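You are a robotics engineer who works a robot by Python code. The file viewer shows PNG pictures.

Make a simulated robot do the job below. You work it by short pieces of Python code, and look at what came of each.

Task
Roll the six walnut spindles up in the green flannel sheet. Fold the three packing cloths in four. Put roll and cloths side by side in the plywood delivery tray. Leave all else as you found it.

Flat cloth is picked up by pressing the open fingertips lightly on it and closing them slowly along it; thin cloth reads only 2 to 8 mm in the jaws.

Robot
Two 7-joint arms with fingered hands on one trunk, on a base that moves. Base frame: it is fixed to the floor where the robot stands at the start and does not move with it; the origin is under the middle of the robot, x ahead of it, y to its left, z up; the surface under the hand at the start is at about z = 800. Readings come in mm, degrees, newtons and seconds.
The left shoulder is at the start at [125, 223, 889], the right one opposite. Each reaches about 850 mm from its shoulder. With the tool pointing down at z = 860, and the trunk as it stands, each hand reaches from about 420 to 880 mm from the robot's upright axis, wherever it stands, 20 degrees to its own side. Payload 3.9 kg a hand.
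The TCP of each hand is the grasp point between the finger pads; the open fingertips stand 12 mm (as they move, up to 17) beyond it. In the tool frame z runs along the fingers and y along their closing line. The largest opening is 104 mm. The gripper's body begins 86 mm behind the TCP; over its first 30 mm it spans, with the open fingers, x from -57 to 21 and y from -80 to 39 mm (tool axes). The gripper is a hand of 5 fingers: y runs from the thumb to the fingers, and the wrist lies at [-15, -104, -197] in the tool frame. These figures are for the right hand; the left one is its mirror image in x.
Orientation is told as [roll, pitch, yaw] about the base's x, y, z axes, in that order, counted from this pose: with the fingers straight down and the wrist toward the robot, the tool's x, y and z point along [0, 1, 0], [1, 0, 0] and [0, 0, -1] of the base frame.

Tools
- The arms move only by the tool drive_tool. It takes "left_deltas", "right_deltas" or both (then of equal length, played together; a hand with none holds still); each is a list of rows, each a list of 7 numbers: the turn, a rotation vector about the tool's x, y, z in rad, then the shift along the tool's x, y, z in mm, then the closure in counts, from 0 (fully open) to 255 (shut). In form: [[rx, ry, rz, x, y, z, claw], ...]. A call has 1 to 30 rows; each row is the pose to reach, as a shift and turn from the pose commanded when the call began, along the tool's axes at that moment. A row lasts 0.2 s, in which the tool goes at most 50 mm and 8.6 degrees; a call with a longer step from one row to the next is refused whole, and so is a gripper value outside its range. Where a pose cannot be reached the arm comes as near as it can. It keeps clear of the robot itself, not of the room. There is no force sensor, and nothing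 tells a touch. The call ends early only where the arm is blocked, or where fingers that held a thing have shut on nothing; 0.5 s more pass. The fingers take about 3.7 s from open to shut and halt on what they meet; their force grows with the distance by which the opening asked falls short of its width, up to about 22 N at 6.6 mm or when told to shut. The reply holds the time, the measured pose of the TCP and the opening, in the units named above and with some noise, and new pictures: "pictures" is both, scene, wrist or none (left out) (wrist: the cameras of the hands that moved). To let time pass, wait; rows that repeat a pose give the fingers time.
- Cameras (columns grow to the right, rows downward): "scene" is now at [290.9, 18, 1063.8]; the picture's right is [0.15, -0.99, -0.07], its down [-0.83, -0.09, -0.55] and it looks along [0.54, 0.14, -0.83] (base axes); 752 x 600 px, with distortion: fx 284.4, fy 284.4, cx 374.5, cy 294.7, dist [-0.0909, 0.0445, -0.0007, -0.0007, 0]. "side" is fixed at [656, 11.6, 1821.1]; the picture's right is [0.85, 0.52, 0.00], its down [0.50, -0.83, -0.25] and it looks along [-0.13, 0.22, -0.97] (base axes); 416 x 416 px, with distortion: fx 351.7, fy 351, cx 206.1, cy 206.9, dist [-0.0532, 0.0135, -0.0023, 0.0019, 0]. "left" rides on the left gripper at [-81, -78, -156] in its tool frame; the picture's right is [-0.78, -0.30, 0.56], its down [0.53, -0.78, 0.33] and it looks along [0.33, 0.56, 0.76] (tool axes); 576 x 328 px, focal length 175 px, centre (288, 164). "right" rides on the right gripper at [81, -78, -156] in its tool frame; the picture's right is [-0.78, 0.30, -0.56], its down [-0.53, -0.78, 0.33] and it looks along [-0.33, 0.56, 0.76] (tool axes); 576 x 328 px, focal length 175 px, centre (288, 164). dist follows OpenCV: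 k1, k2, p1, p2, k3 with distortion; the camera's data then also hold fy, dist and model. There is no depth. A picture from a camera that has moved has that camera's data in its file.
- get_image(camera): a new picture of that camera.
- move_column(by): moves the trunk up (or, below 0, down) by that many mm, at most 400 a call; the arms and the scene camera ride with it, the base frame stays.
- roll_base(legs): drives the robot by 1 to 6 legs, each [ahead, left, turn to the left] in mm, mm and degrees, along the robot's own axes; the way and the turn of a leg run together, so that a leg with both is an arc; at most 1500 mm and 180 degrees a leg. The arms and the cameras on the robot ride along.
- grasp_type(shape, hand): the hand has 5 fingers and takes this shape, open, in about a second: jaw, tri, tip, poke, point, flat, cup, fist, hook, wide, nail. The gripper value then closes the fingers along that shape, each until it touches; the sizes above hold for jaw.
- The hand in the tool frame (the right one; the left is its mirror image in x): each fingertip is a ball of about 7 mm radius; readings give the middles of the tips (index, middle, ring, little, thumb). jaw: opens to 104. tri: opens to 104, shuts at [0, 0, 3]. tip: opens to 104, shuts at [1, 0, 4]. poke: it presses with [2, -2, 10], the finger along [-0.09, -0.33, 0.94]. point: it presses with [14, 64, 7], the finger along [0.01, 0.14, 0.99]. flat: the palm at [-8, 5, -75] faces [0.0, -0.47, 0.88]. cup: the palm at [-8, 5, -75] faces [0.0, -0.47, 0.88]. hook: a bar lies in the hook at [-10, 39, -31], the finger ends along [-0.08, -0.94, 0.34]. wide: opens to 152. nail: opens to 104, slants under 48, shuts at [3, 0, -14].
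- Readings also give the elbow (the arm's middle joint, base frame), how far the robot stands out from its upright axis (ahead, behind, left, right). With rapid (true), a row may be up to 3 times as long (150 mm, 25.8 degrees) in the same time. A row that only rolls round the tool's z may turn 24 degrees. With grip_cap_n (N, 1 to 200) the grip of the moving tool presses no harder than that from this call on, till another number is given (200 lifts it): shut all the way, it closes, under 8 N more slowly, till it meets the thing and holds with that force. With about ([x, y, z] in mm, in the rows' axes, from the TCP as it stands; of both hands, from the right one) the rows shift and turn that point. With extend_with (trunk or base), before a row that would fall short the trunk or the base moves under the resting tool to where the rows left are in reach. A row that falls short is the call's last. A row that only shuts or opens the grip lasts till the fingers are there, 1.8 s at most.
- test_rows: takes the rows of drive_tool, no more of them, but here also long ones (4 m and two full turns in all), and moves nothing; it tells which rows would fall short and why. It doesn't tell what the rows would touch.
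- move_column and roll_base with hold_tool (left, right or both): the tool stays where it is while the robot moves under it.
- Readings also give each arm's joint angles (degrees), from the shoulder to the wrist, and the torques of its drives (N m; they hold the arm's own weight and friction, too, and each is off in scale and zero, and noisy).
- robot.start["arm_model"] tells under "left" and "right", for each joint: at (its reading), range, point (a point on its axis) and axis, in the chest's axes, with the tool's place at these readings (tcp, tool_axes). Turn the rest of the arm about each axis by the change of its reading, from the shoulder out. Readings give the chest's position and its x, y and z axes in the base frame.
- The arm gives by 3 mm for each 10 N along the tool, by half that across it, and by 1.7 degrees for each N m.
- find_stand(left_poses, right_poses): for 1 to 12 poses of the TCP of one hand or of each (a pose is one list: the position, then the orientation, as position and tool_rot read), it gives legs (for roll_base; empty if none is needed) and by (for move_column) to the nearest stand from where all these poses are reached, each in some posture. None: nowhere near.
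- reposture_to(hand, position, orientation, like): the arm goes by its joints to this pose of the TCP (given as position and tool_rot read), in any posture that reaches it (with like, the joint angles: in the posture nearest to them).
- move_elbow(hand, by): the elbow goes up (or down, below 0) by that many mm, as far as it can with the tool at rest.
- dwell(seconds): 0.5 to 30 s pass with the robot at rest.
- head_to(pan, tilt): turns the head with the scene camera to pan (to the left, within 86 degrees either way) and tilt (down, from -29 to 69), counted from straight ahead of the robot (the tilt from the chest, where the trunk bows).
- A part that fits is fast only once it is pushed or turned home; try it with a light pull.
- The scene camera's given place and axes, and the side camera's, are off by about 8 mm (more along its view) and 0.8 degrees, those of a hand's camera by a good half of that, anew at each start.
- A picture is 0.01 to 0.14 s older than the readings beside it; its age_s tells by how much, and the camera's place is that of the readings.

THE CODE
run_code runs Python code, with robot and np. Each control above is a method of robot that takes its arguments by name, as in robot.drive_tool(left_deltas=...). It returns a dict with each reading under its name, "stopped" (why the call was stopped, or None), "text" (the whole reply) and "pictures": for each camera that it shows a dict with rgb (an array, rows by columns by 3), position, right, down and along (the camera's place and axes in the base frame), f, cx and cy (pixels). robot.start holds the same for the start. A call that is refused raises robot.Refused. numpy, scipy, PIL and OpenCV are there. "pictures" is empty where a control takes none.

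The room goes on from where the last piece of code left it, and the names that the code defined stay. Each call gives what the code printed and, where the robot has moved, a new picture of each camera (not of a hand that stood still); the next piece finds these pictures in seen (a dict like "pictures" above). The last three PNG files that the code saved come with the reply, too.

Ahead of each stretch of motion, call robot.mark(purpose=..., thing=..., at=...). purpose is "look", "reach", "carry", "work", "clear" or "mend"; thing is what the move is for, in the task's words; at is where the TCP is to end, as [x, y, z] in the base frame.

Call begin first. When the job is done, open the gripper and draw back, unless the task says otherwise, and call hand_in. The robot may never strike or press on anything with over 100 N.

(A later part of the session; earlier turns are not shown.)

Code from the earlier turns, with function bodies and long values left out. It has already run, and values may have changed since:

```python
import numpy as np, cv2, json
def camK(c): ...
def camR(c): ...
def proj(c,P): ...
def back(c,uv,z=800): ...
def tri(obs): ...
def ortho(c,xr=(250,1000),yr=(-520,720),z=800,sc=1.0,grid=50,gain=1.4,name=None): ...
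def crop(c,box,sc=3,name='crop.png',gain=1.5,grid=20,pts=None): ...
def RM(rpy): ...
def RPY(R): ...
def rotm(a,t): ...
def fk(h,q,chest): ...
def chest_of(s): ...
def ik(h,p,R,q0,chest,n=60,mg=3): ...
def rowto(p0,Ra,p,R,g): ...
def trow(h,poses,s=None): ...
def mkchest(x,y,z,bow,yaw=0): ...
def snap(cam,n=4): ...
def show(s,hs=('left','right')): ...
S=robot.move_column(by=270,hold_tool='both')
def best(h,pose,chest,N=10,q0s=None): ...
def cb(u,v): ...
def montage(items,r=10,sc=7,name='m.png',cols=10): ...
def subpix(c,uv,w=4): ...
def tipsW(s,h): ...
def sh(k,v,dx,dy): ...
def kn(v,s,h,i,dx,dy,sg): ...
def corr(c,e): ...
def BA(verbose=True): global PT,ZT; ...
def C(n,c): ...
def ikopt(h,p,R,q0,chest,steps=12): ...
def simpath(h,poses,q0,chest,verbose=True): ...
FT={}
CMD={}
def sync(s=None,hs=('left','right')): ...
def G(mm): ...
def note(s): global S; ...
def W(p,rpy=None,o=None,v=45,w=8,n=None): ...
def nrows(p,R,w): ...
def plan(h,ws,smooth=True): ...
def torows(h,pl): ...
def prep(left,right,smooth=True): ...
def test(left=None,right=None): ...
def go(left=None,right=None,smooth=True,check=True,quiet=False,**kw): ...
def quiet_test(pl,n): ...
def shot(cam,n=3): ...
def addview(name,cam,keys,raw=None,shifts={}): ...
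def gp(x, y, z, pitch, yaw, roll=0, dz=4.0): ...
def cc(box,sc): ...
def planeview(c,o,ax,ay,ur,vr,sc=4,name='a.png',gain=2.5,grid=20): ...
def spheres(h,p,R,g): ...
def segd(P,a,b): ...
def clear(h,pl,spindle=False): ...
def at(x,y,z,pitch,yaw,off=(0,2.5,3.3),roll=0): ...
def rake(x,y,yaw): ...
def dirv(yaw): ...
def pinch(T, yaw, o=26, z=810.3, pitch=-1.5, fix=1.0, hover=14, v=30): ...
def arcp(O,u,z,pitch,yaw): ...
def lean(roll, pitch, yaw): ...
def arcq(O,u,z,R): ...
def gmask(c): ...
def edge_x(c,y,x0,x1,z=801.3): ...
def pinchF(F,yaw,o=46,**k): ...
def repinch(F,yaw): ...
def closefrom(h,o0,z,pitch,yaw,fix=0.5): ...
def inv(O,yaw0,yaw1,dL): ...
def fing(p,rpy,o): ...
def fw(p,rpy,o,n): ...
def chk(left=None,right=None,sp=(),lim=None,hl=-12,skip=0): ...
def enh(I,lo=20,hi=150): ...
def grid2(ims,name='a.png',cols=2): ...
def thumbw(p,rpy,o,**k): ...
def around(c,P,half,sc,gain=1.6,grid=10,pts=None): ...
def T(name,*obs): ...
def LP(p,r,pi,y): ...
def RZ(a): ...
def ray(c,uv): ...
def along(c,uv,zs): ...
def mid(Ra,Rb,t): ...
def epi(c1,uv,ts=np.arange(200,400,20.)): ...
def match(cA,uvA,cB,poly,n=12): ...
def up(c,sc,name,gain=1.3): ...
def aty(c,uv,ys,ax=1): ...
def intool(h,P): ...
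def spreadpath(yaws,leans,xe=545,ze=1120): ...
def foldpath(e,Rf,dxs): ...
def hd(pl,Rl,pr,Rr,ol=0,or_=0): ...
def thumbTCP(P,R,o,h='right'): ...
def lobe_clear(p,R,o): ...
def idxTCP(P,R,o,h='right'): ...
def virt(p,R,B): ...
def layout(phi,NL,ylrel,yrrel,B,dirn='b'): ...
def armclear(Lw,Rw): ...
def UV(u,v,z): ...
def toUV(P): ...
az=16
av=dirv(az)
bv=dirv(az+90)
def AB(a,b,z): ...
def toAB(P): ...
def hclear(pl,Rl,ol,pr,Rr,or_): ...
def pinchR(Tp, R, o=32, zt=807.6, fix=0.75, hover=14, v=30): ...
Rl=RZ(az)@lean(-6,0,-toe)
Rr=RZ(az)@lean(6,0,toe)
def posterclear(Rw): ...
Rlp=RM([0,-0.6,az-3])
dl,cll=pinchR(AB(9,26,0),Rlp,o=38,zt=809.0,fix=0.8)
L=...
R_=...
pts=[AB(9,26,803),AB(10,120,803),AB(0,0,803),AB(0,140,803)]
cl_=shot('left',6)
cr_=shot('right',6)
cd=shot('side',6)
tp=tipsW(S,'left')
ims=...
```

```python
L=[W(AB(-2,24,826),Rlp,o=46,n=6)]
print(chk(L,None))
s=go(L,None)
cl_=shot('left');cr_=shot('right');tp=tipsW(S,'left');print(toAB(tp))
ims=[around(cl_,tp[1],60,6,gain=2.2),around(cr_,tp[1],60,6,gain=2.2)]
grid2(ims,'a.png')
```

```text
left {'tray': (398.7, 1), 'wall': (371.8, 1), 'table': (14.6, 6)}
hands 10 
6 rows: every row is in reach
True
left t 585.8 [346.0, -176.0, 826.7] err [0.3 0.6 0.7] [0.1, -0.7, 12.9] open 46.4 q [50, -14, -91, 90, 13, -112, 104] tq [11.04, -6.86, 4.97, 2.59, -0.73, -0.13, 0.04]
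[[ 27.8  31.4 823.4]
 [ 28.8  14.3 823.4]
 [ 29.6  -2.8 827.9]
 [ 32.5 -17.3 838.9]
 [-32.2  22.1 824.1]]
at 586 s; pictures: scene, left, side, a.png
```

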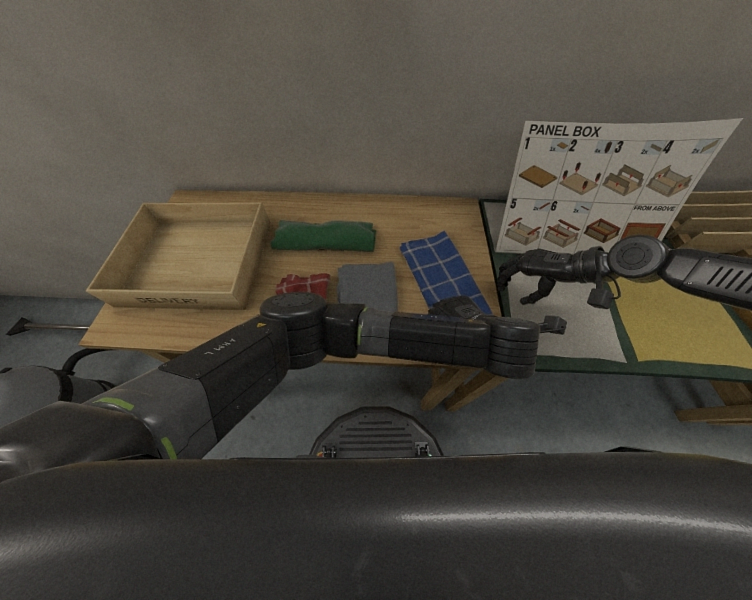

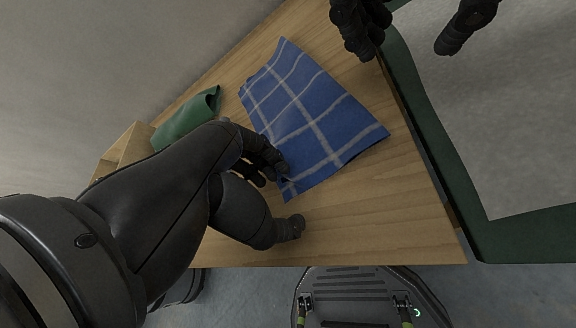

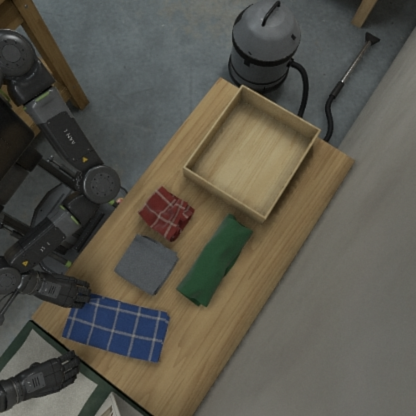

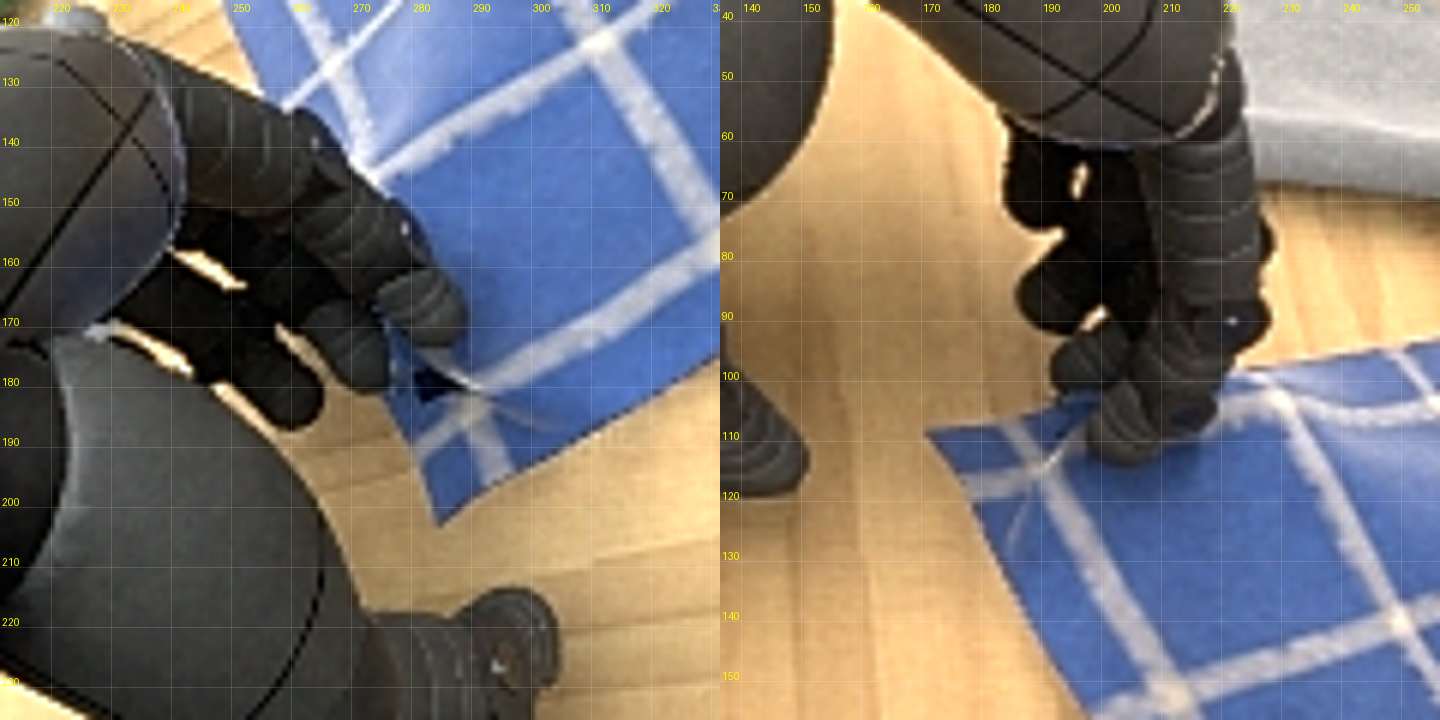

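```python
cl_=shot('left',8);cr_=shot('right',8);cd=shot('side',6)
ims=[crop(cl_,(255,150,315,210),12,None,2.8,10),crop(cr_,(165,85,225,145),12,None,2.8,10),ortho(cd,xr=(300,660),yr=(-380,-20),z=803,sc=2,gain=1.7),ortho(cl_,xr=(300,660),yr=(-380,-20),z=803,sc=2,gain=1.7)]
grid2(ims,'a.png')
```

```text
at 586 s; pictures: a.png
```

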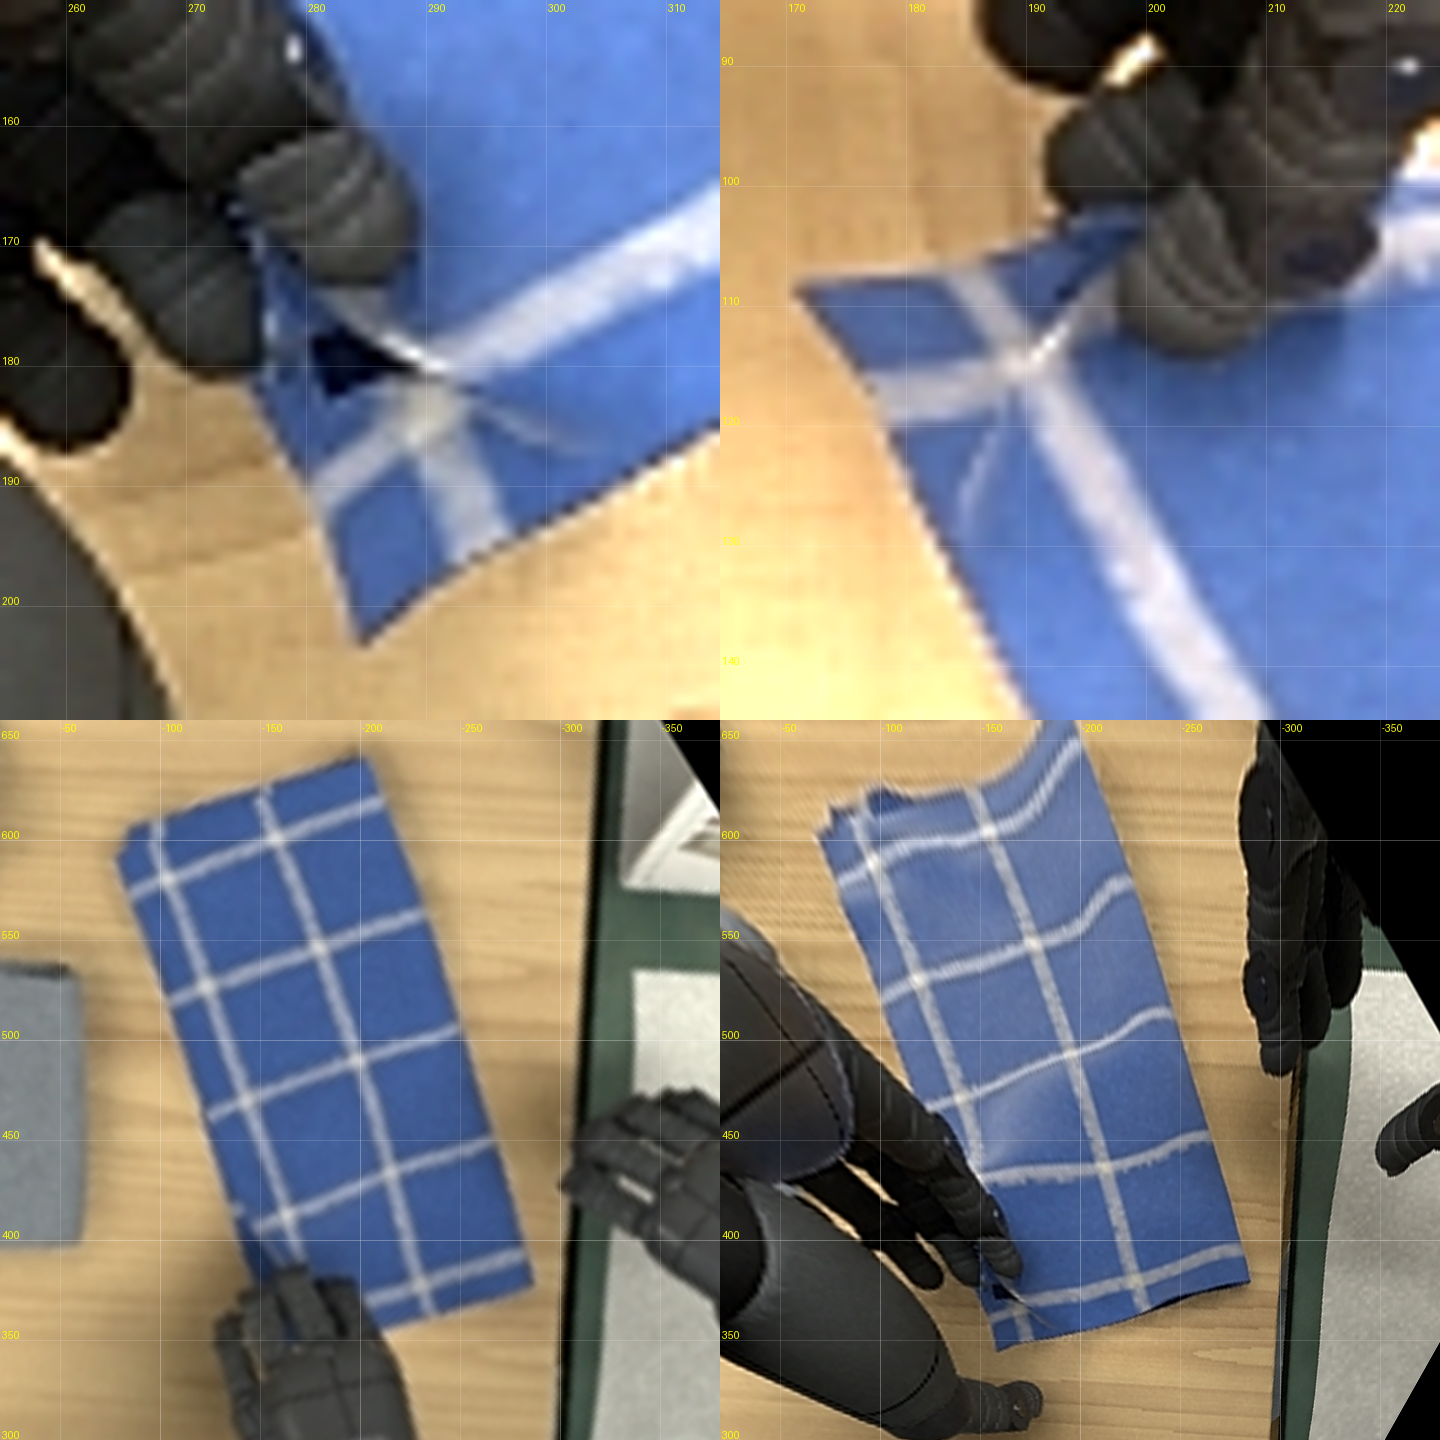

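```python
Ra=RM([0,-13,az-3]);Rb=RM([0,-8,az-3])
Tp=AB(10,24,0)
def tp_(z): return np.array([Tp[0],Tp[1],z])
L=[W(thumbTCP(tp_(820),Ra,14),Ra,o=14,n=6),W(thumbTCP(tp_(808.8),Ra,14),Ra,o=14,n=5)]
L2=[W(thumbTCP(tp_(808.8),mid(Ra,Rb,t),14+32*t),mid(Ra,Rb,t),o=14+32*t,n=1) for t in np.linspace(1/7,1,7)]
print(chk(L+L2,None))
s=go(L,None,smooth=False)
cl_=shot('left');cr_=shot('right');tp=tipsW(S,'left');print(toAB(tp))
ims=[around(cl_,tp[4],45,8,gain=2.4),around(cr_,tp[4],45,8,gain=2.4)]
grid2(ims,'a.png')
```

```text
left {'tray': (395.8, 18), 'wall': (367.5, 18), 'table': (0.7, 12)}
hands 13 
18 rows: every row is in reach
True
left t 588.7 [370.6, -170.2, 816.0] err [0.2 0.1 1.3] [-0.3, -13.0, 12.9] open 13.1 q [44, -14, -93, 87, -5, -111, 100] tq [9.75, -6.64, 4.2, 2.66, -0.6, -0.07, 0.01]
[[ 37.8  31.2 815.4]
 [ 39.2  14.3 815.4]
 [ 39.2  -2.9 818.7]
 [ 38.3 -18.  831. ]
 [ 10.3  24.5 809.9]]
at 589 s; pictures: scene, left, side, a.png
```

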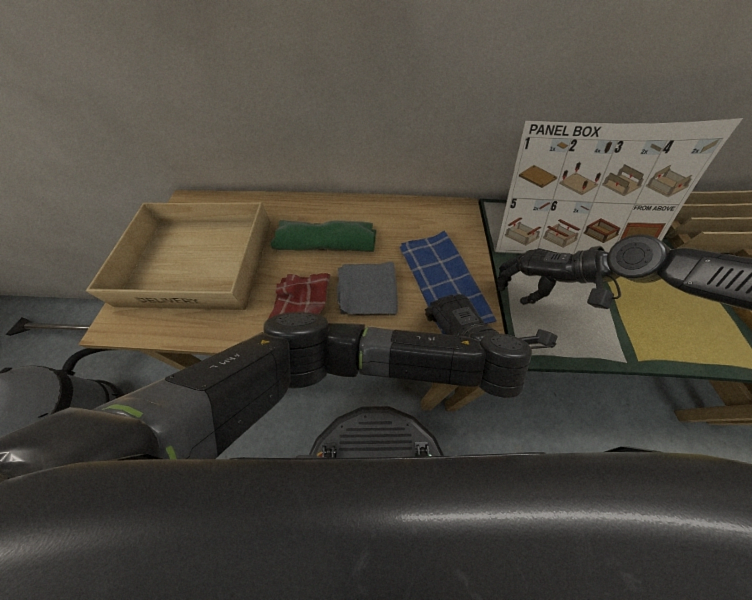

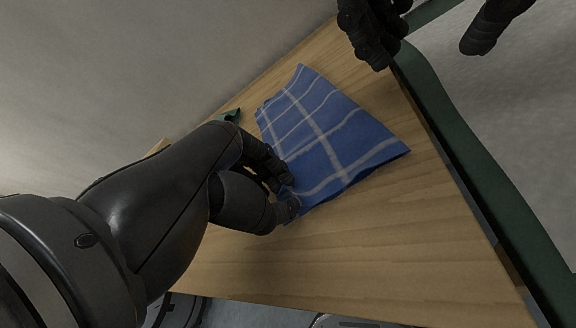

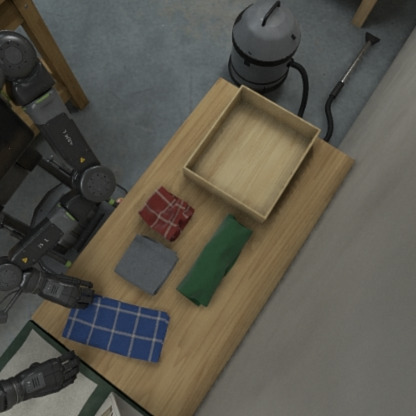

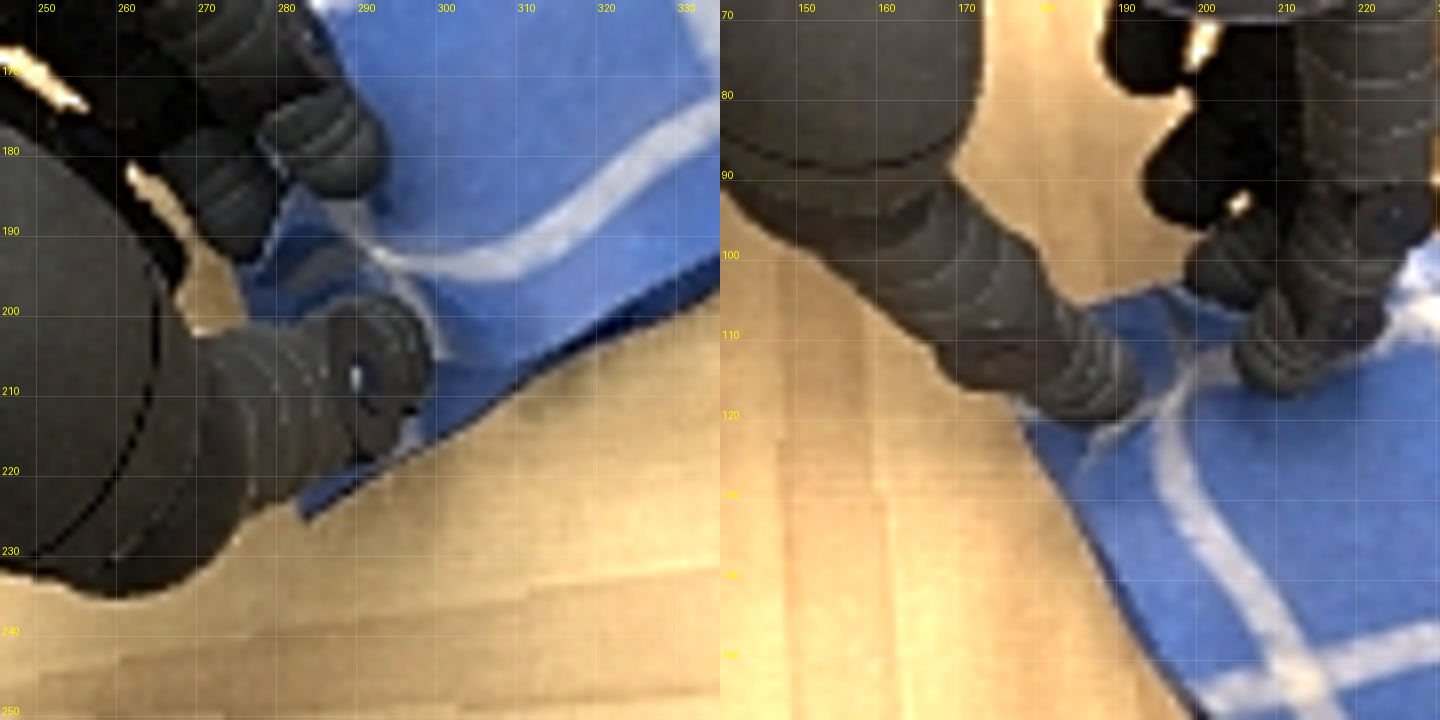

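```python
def fingTCP(P,R,o,h='left'): return np.array(P,float)-R@np.array([2.5 if h=='left' else -2.5,o/2+7.5,4])
Rl4=RZ(az)@lean(-8,-4,-30)
pr=thumbTCP(AB(14,118,808.6),Rr,32)
L=[W(fingTCP(AB(34,20,822),Ra,14),Ra,o=14,n=2),W(fingTCP(AB(28,14,824),Rl4,20),Rl4,o=20,n=6),W(None,Rl4,o=20,n=5)]
R_=[W(AB(34,170,848),Rr,o=36,n=2),W(pr+[0,0,16],Rr,o=32,n=6),W(pr,Rr,o=32,n=5)]
L2=[W(fingTCP(AB(12,-22,826),Rl4,30),Rl4,o=30,n=8)]
print(chk(L+L2,R_+[W(pr,Rr,o=32,n=8)]))
s=go(L,R_)
s=go(L2,None)
cl_=shot('left');cr_=shot('right');tp=tipsW(S,'left');print(toAB(tp))
ims=[around(cl_,AB(15,10,803),45,8,gain=2.4),around(cr_,AB(15,10,803),45,8,gain=2.4)]
grid2(ims,'a.png')
```

```text
left {'tray': (358.6, 21), 'wall': (397.8, 1), 'table': (2.8, 1)}
right {'tray': (492.7, 21), 'wall': (301.1, 1), 'table': (0.6, 13)}
hands 23 
21 rows: every row is in reach
True
left t 591.6 [354.2, -155.7, 826.2] err [0.3 0.9 0.4] [-6.9, -8.2, -13.4] open 19.3 q [49, 3, -93, 108, 3, -90, 88] tq [11.2, -4.47, 5.34, 3.07, -0.95, 0.29, 0.05]
right t 591.6 [401.7, -244.1, 814.7] err [0.2 0.3 2. ] [4.9, -3.3, 51.7] open 34.4 q [85, 70, -121, 113, 89, -18, -15] tq [12.99, 0.31, 4.72, 1.03, 0.01, 0.67, -0.13]
left t 593.7 [324.0, -124.5, 827.2] err [0.3 0.7 0.1] [-6.9, -8.2, -13.4] open 29.3 q [47, 7, -95, 116, 0, -94, 90] tq [10.89, -3.55, 5.17, 3.68, -0.85, 0.16, -0.01]
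[[  8.  -16.  827.4]
 [ 16.9 -29.9 824.3]
 [ 25.5 -43.9 826.7]
 [ 32.9 -58.9 836.7]
 [-28.5 -42.9 820.6]]
at 594 s; pictures: scene, right, left, side, a.png
```

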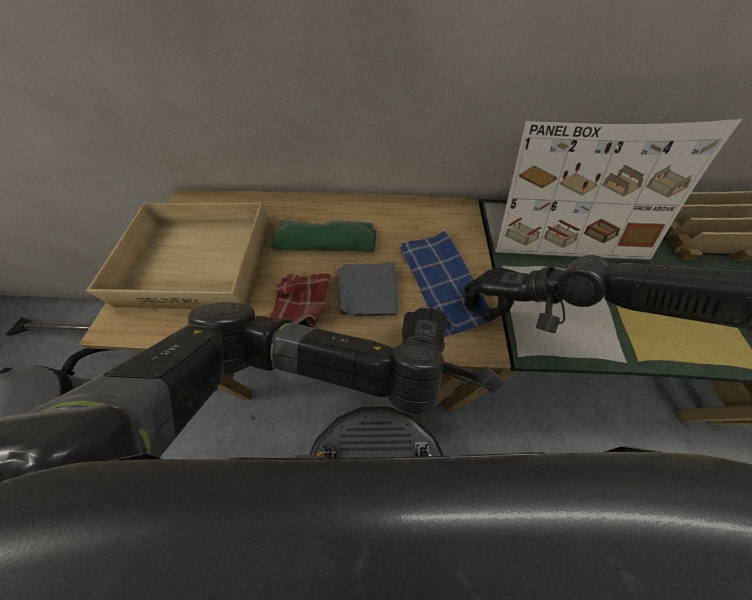

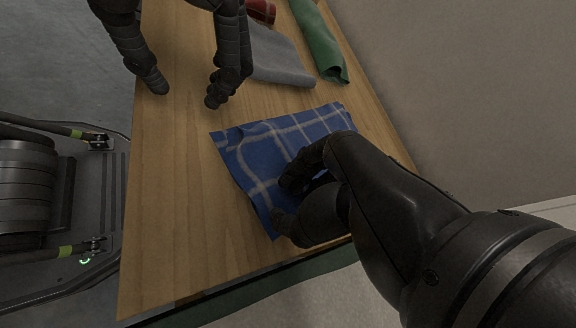

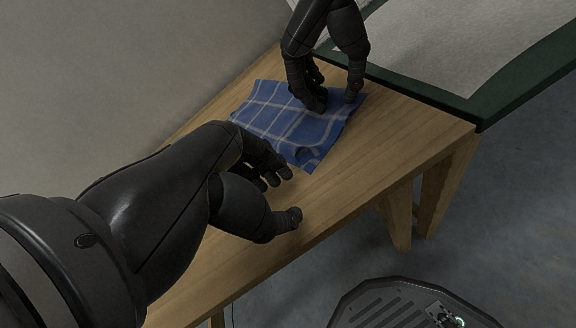

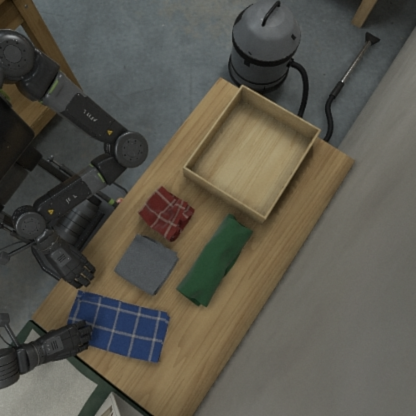

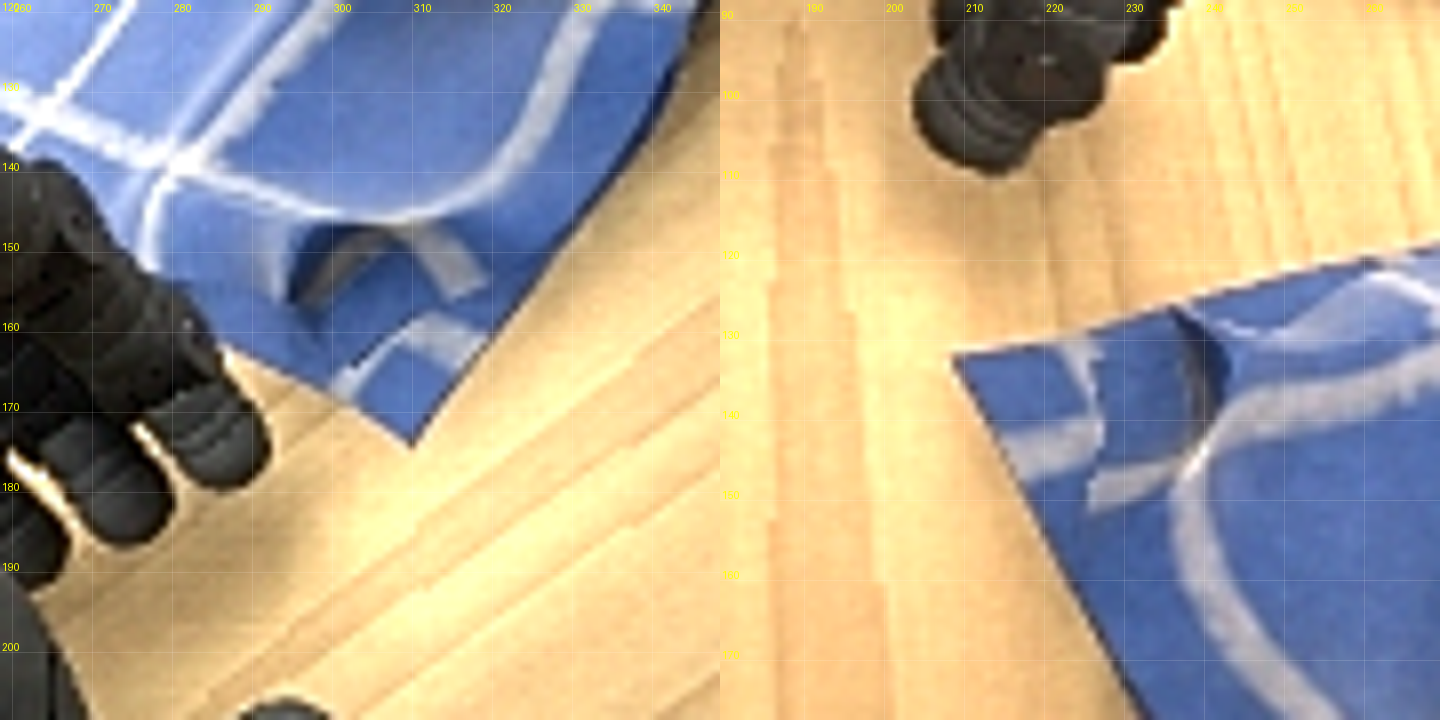

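```python
cl_=shot('left',8);cr_=shot('right',8)
for nm,a_,b_ in [('botcorner',(309.5,174),(208,131.5)),('stripe end',(316.5,154.3),(225,149)),('crest',(305,146),(240,139.5)),('pleat edge',(294,156),(235.5,126)),('bot cross',(311,159),(226,140))]:
    p=T(nm,(cl_,a_),(cr_,b_));print(toAB(p))
ims=[crop(cl_,(280,125,340,185),12,None,2.0,10),crop(cr_,(200,110,260,170),12,None,2.0,10)]
grid2(ims,'a.png')
```

```text
botcorner [ 341.  -156.3  803.1] [1.3, 1.3]
[[ -0.9   3.2 803.1]]
stripe end [ 354.7 -178.6  805.7] [2.0, 2.0]
[[  6.1  28.3 805.7]]
crest [ 368.1 -174.   816.7] [1.3, 1.3]
[[ 20.3  27.7 816.7]]
pleat edge [ 367.5 -155.9  815.9] [1.7, 1.7]
[[ 24.7  10.1 815.9]]
bot cross [ 356.3 -168.9  805.7] [0.4, 0.4]
[[ 10.4  19.5 805.7]]
at 594 s; pictures: a.png
```

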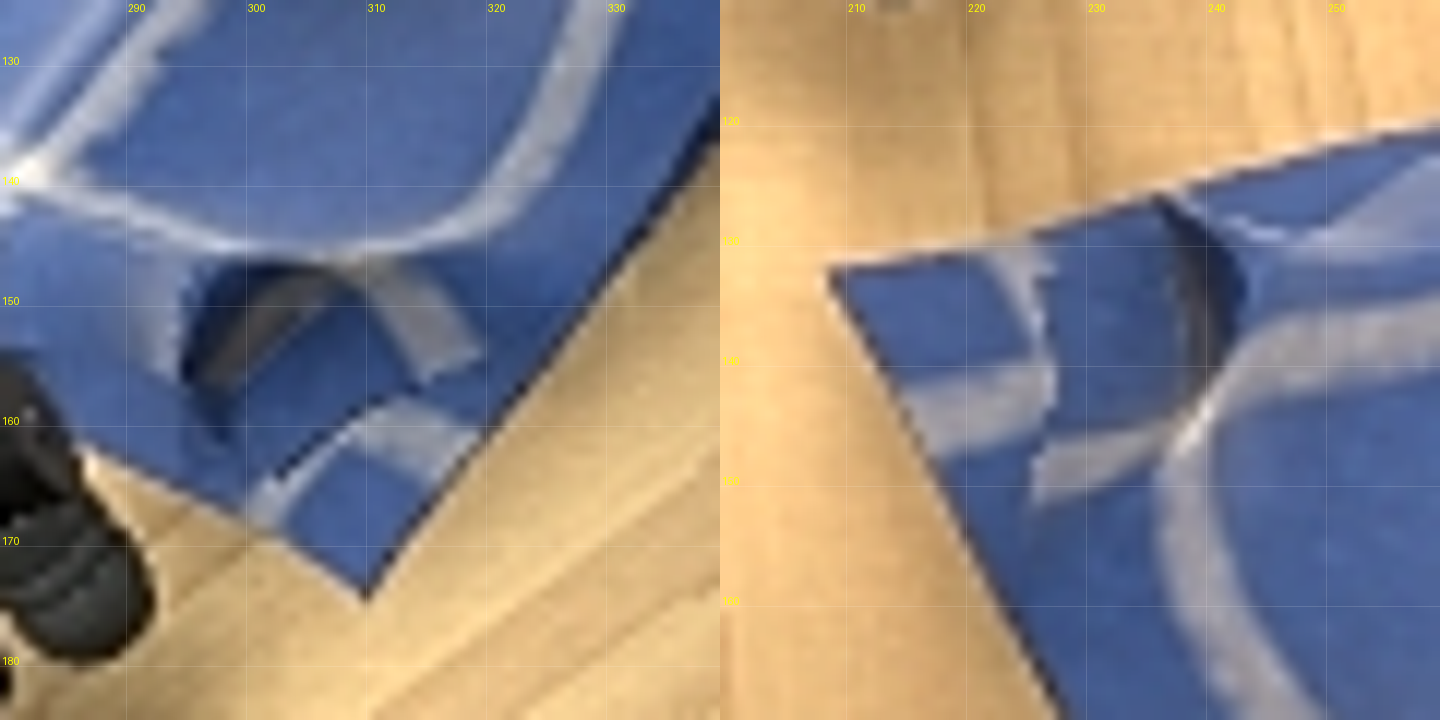

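```python
dl,cll=pinchR(AB(9,29,0),Rlp,o=40,zt=808.8,fix=0.8)
Rr5=RZ(az)@lean(8,0,32)
L=[W(AB(4,-14,838),mid(Rl4,Rlp,0.2),o=34,n=3),W(dl[0]['p']+[0,0,6],Rlp,o=40,n=6),W(dl[1]['p']+[0,0,6],Rlp,o=40,n=2),W(dl[1]['p'],Rlp,o=40,n=4)]
R_=[W(pr+[0,0,22]-bv*8,Rr,o=34,n=3),W(AB(34,180,846),Rr5,o=38,n=6),W(None,Rr5,o=38,n=6)]
print(chk(L,R_))
robot.mark(purpose='reach',thing='blue packing cloth: both layers of the near-left corner',at=dl[1]['p'].tolist())
s=go(L,R_)
s=go(cll,None,smooth=False,grip_cap_n=200)
cl_=shot('left');cr_=shot('right');tp=tipsW(S,'left');print(toAB(tp))
ims=[around(cl_,AB(30,45,803),60,6,gain=2.2),around(cr_,AB(30,45,803),60,6,gain=2.2)]
grid2(ims,'a.png')
```

```text
left {'tray': (361.3, 1), 'wall': (366.6, 15), 'table': (0.4, 15)}
right {'tray': (493.8, 1), 'wall': (299.7, 15), 'table': (4.3, 1)}
hands 9 
15 rows: every row is in reach
True
left t 597.4 [385.0, -172.0, 813.7] err [0.6 0.2 1.9] [-0.1, -0.6, 13.0] open 40.1 q [51, -13, -89, 85, 13, -105, 101] tq [11.19, -5.17, 4.9, 2.6, -0.61, 0.06, -0.02]
right t 597.4 [423.3, -316.5, 846.4] err [0.  0.2 0.4] [6.7, -4.0, 47.7] open 38.5 q [85, 78, -113, 106, 115, -28, -41] tq [13.04, 1.34, 5.84, 0.89, 0.21, 0.66, -0.12]
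left t 599.7 [396.7, -169.1, 813.2] err [-0.3  0.2  1.4] [-0.1, -0.6, 13.0] open 8.1 q [52, -12, -88, 84, 13, -104, 100] tq [12.39, -5.34, 4.8, 2.19, -0.6, 0.11, 0.01]
[[ 62.3  38.5 809.4]
 [ 59.2  20.8 810.8]
 [ 57.4   2.8 813.2]
 [ 59.7 -11.6 824.8]
 [ 49.5  33.4 814. ]]
at 600 s; pictures: scene, right, left, side, a.png
```

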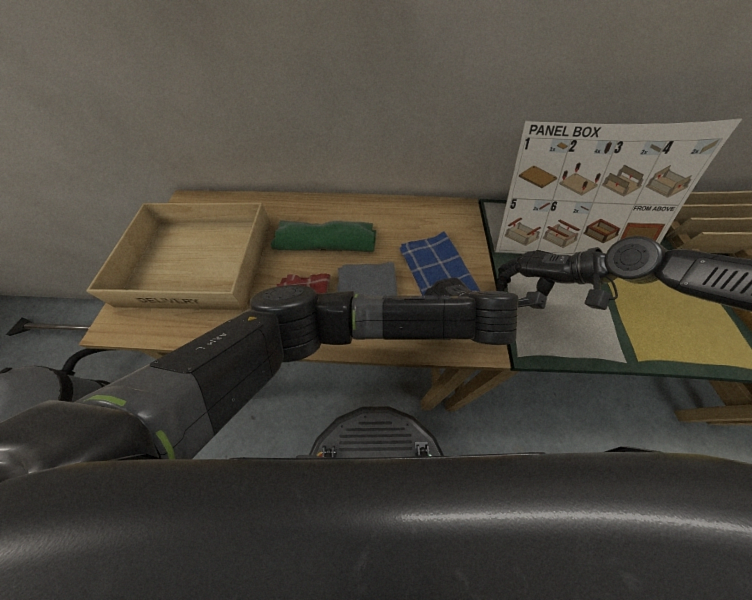

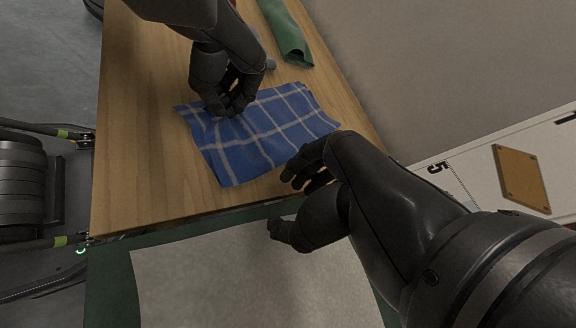

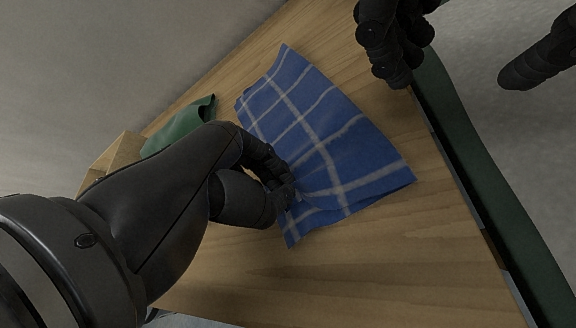

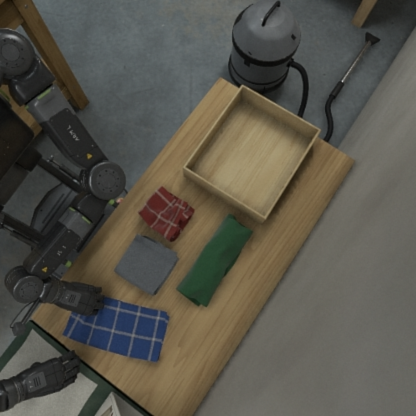

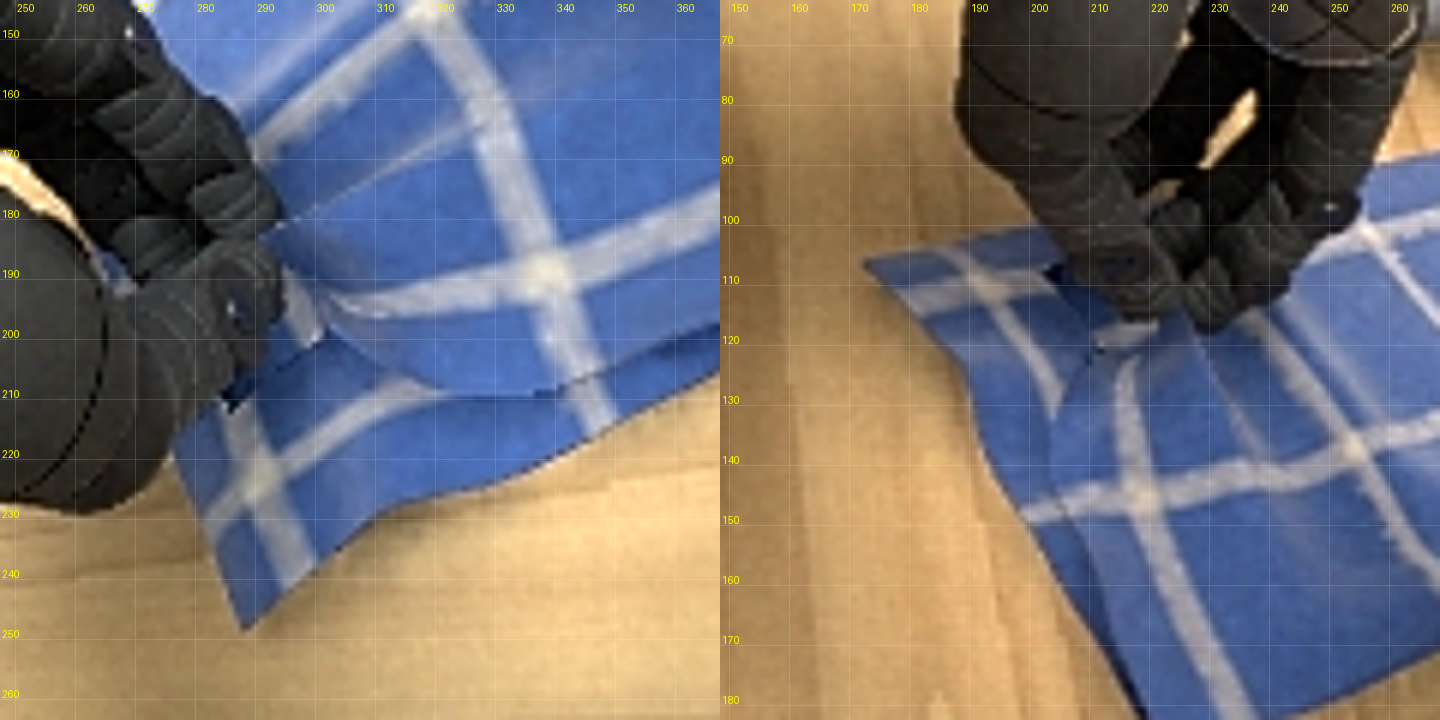

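```python
print(toAB(back(cl_,np.array([[288,249],[299,240],[310,229],[330,223],[350,214]]),802)))
print(toAB(back(cr_,np.array([[172,107],[180,115],[189,122],[192,138],[199,148]]),802)))
print(S['left_fingertips'])
print(np.array([[o_]+[t[i][2] for i in (0,1,2,4)] for o_,t in FT[('left','jaw')] if 5<o_<60 ])[-25:])
```

```text
[[  3.    6.1 802. ]
 [  5.3  20.9 802. ]
 [  9.1  35.9 802. ]
 [  5.   56.1 802. ]
 [  3.4  75.6 802. ]]
[[6.00e-01 9.20e+00 8.02e+02]
 [3.70e+00 2.27e+01 8.02e+02]
 [8.50e+00 3.52e+01 8.02e+02]
 [9.00e-01 5.79e+01 8.02e+02]
 [1.50e+00 7.33e+01 8.02e+02]]
[[-7.0, 13.5, 4.0], [10.5, 9.5, 2.5], [28.4, 6.8, 0.0], [42.9, 8.5, -11.6], [-2.5, 0.5, -0.8]]
[[27.4  4.   4.4 -0.8  3. ]
 [29.2  3.2  3.9  0.   3.3]
 [29.2  3.2  3.9  0.   3.3]
 [29.2  3.2  3.9  0.   3.3]
 [29.2  3.2  3.9  0.   3.3]
 [29.2  3.2  3.9  0.   3.3]
 [29.2  3.2  3.9  0.   3.3]
 [29.2  3.2  3.9  0.   3.3]
 [29.2  3.2  3.9  0.   3.3]
 [29.2  3.2  3.9  0.   3.3]
 [29.2  3.2  3.9  0.   3.3]
 [23.6  3.6  4.2  0.3  3. ]
 [ 5.2  4.2  2.6 -0.1  0.2]
 [23.4  3.5  3.9  0.   2.9]
 [39.8  4.1  3.9  1.   3.6]
 [36.5  4.1  5.4  1.   4. ]
 [30.6  3.8  4.2  0.7  2.2]
 [32.2  3.8  4.2  0.7  2.2]
 [39.1  3.6  4.2 -0.5  2.8]
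 [46.4  3.7  3.7 -0.8  2.2]
 [13.1  3.9  3.9  0.4  2.9]
 [19.3  4.5  3.9 -0.6  2.6]
 [29.3  3.7  4.9  0.6  3.3]
 [40.1  3.8  4.2  0.5  2.7]
 [ 8.1  4.   2.5  0.  -0.8]]
at 600 s; pictures: none, as the robot has not moved
```

```python
def pinchV(Tp,yaw,o=36,zt=807.6,dz=2.1,fix=1.0,hover=10,Rb=None):
    # thumb kept loaded: pitch grows as the jaws close
    d=dirv(yaw);Rb=RZ(yaw) if Rb is None else Rb
    def pose(oi):
        R=Rb@RM([0,-min(6,np.degrees(np.arcsin(dz/(oi+15)))),0])
        t=np.array([Tp[0],Tp[1],zt])+d*(o-oi)*fix
        return thumbTCP(t,R,oi),R
    p0,R0=pose(o);down=[W(p0+[0,0,hover],R0,o=o,v=30),W(p0,R0,o=o,v=7)]
    n=int(np.ceil(o/5.0));cl=[]
    for i in range(1,n+1):
        oi=o*(1-i/n);p,R=pose(oi);cl.append(W(p,R,o=oi,n=1))
    cl.append(W(p+d*1.5*(2*fix-1),R,o=0,n=2))
    return down,cl
dl,cll=pinchV(AB(12,25,0),az-3,o=37,fix=0.9,hover=8)
print(toAB([dl[1]['p'],cll[-1]['p']]))
L=[W(CMD['left'][0]-av*6+[0,0,4],Rlp,o=22,n=4),W(dl[0]['p'],dl[0]['R'],o=37,n=4),W(dl[1]['p'],dl[1]['R'],o=37,n=5)]
print(chk(L+cll,None))
robot.mark(purpose='mend',thing='blue packing cloth: gather the bottom layer into the pinch',at=dl[1]['p'].tolist())
s=go(L,None,smooth=False)
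cl_=shot('left');cr_=shot('right');tp=tipsW(S,'left');print(toAB(tp))
ims=[around(cl_,AB(30,45,803),60,6,gain=2.2),around(cr_,AB(30,45,803),60,6,gain=2.2)]
grid2(ims,'a.png')
```

```text
[[ 37.8  26.4 811.3]
 [ 53.6  27.2 811.1]]
left {'tray': (396.1, 23), 'wall': (364.9, 4), 'table': (-0.4, 13)}
hands 16 
23 rows: every row is in reach
True
left t 602.7 [385.1, -167.5, 813.3] err [0.5 0.4 2. ] [-0.3, -2.3, 13.0] open 36.9 q [51, -12, -90, 86, 11, -106, 102] tq [10.68, -5.53, 4.44, 1.91, -0.64, 0.1, 0.01]
[[ 6.440e+01  3.300e+01  8.104e+02]
 [ 6.400e+01  1.640e+01  8.105e+02]
 [ 6.560e+01 -7.000e-01  8.143e+02]
 [ 6.850e+01 -1.360e+01  8.267e+02]
 [ 1.130e+01  2.440e+01  8.090e+02]]
at 603 s; pictures: scene, left, side, a.png
```

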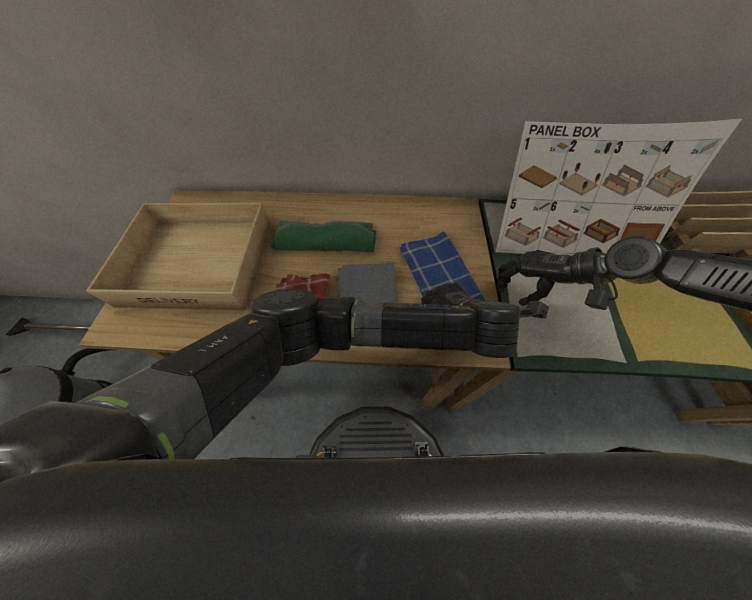

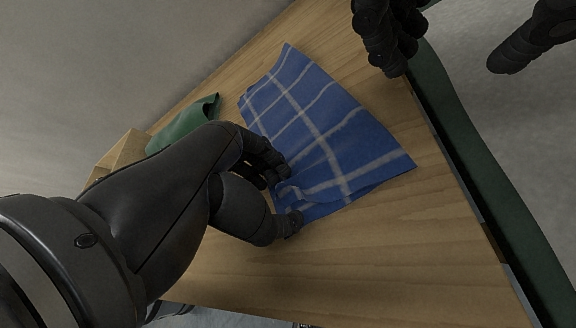

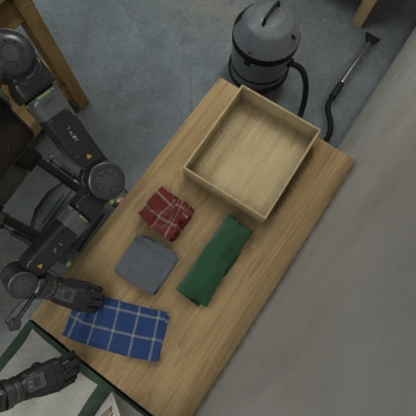

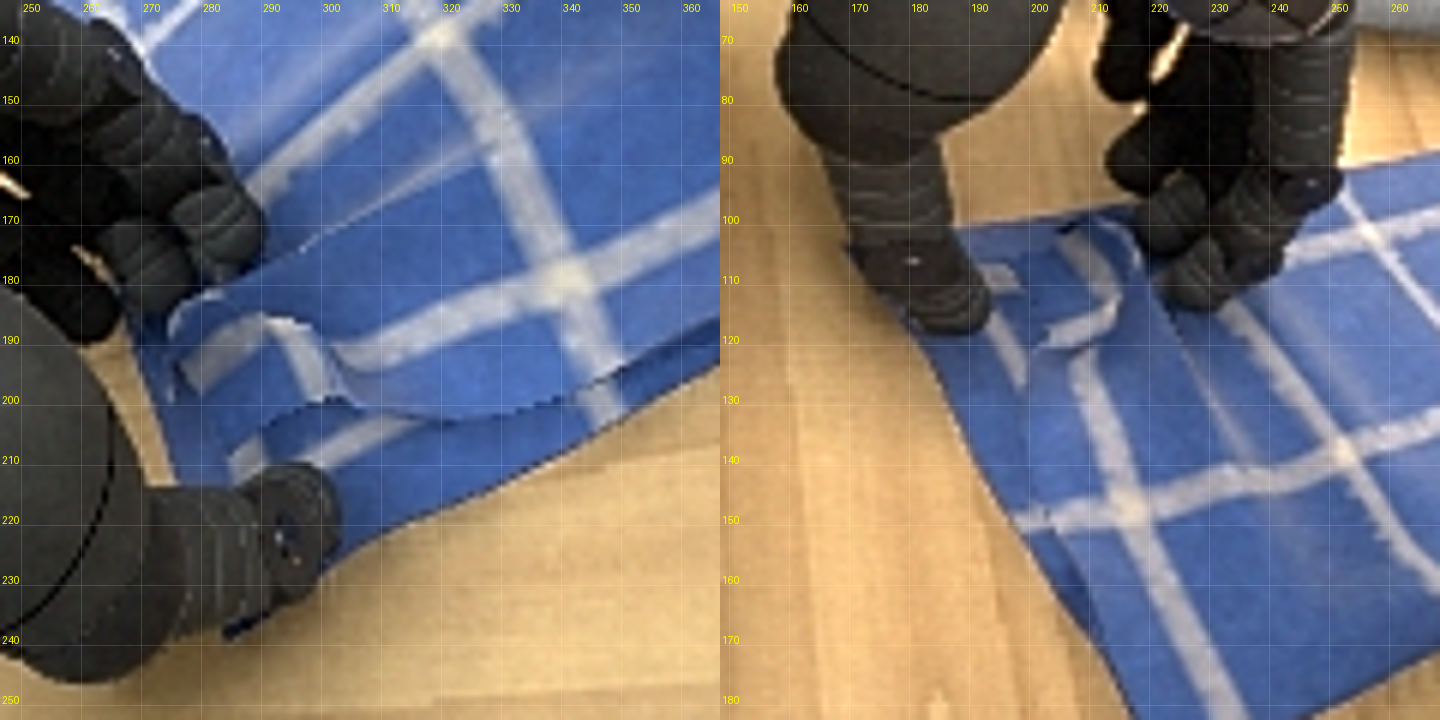

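```python
s=go(cll,None,smooth=False,grip_cap_n=200)
cl_=shot('left');cr_=shot('right');tp=tipsW(S,'left');print(toAB(tp))
ims=[around(cl_,AB(30,45,803),60,6,gain=2.2),around(cr_,AB(30,45,803),60,6,gain=2.2)]
grid2(ims,'a.png')
```

```text
left t 605.2 [400.2, -164.3, 812.1] err [0.2 0.  1. ] [0.1, -6.1, 12.9] open 8.6 q [52, -12, -92, 84, 9, -105, 103] tq [11.88, -4.57, 4.78, 2.14, -0.58, -0.06, 0.01]
[[ 67.   35.2 809.4]
 [ 64.6  17.3 810.8]
 [ 62.3  -1.2 812.8]
 [ 63.6 -15.3 825.4]
 [ 52.3  30.3 813. ]]
at 605 s; pictures: scene, left, side, a.png
```

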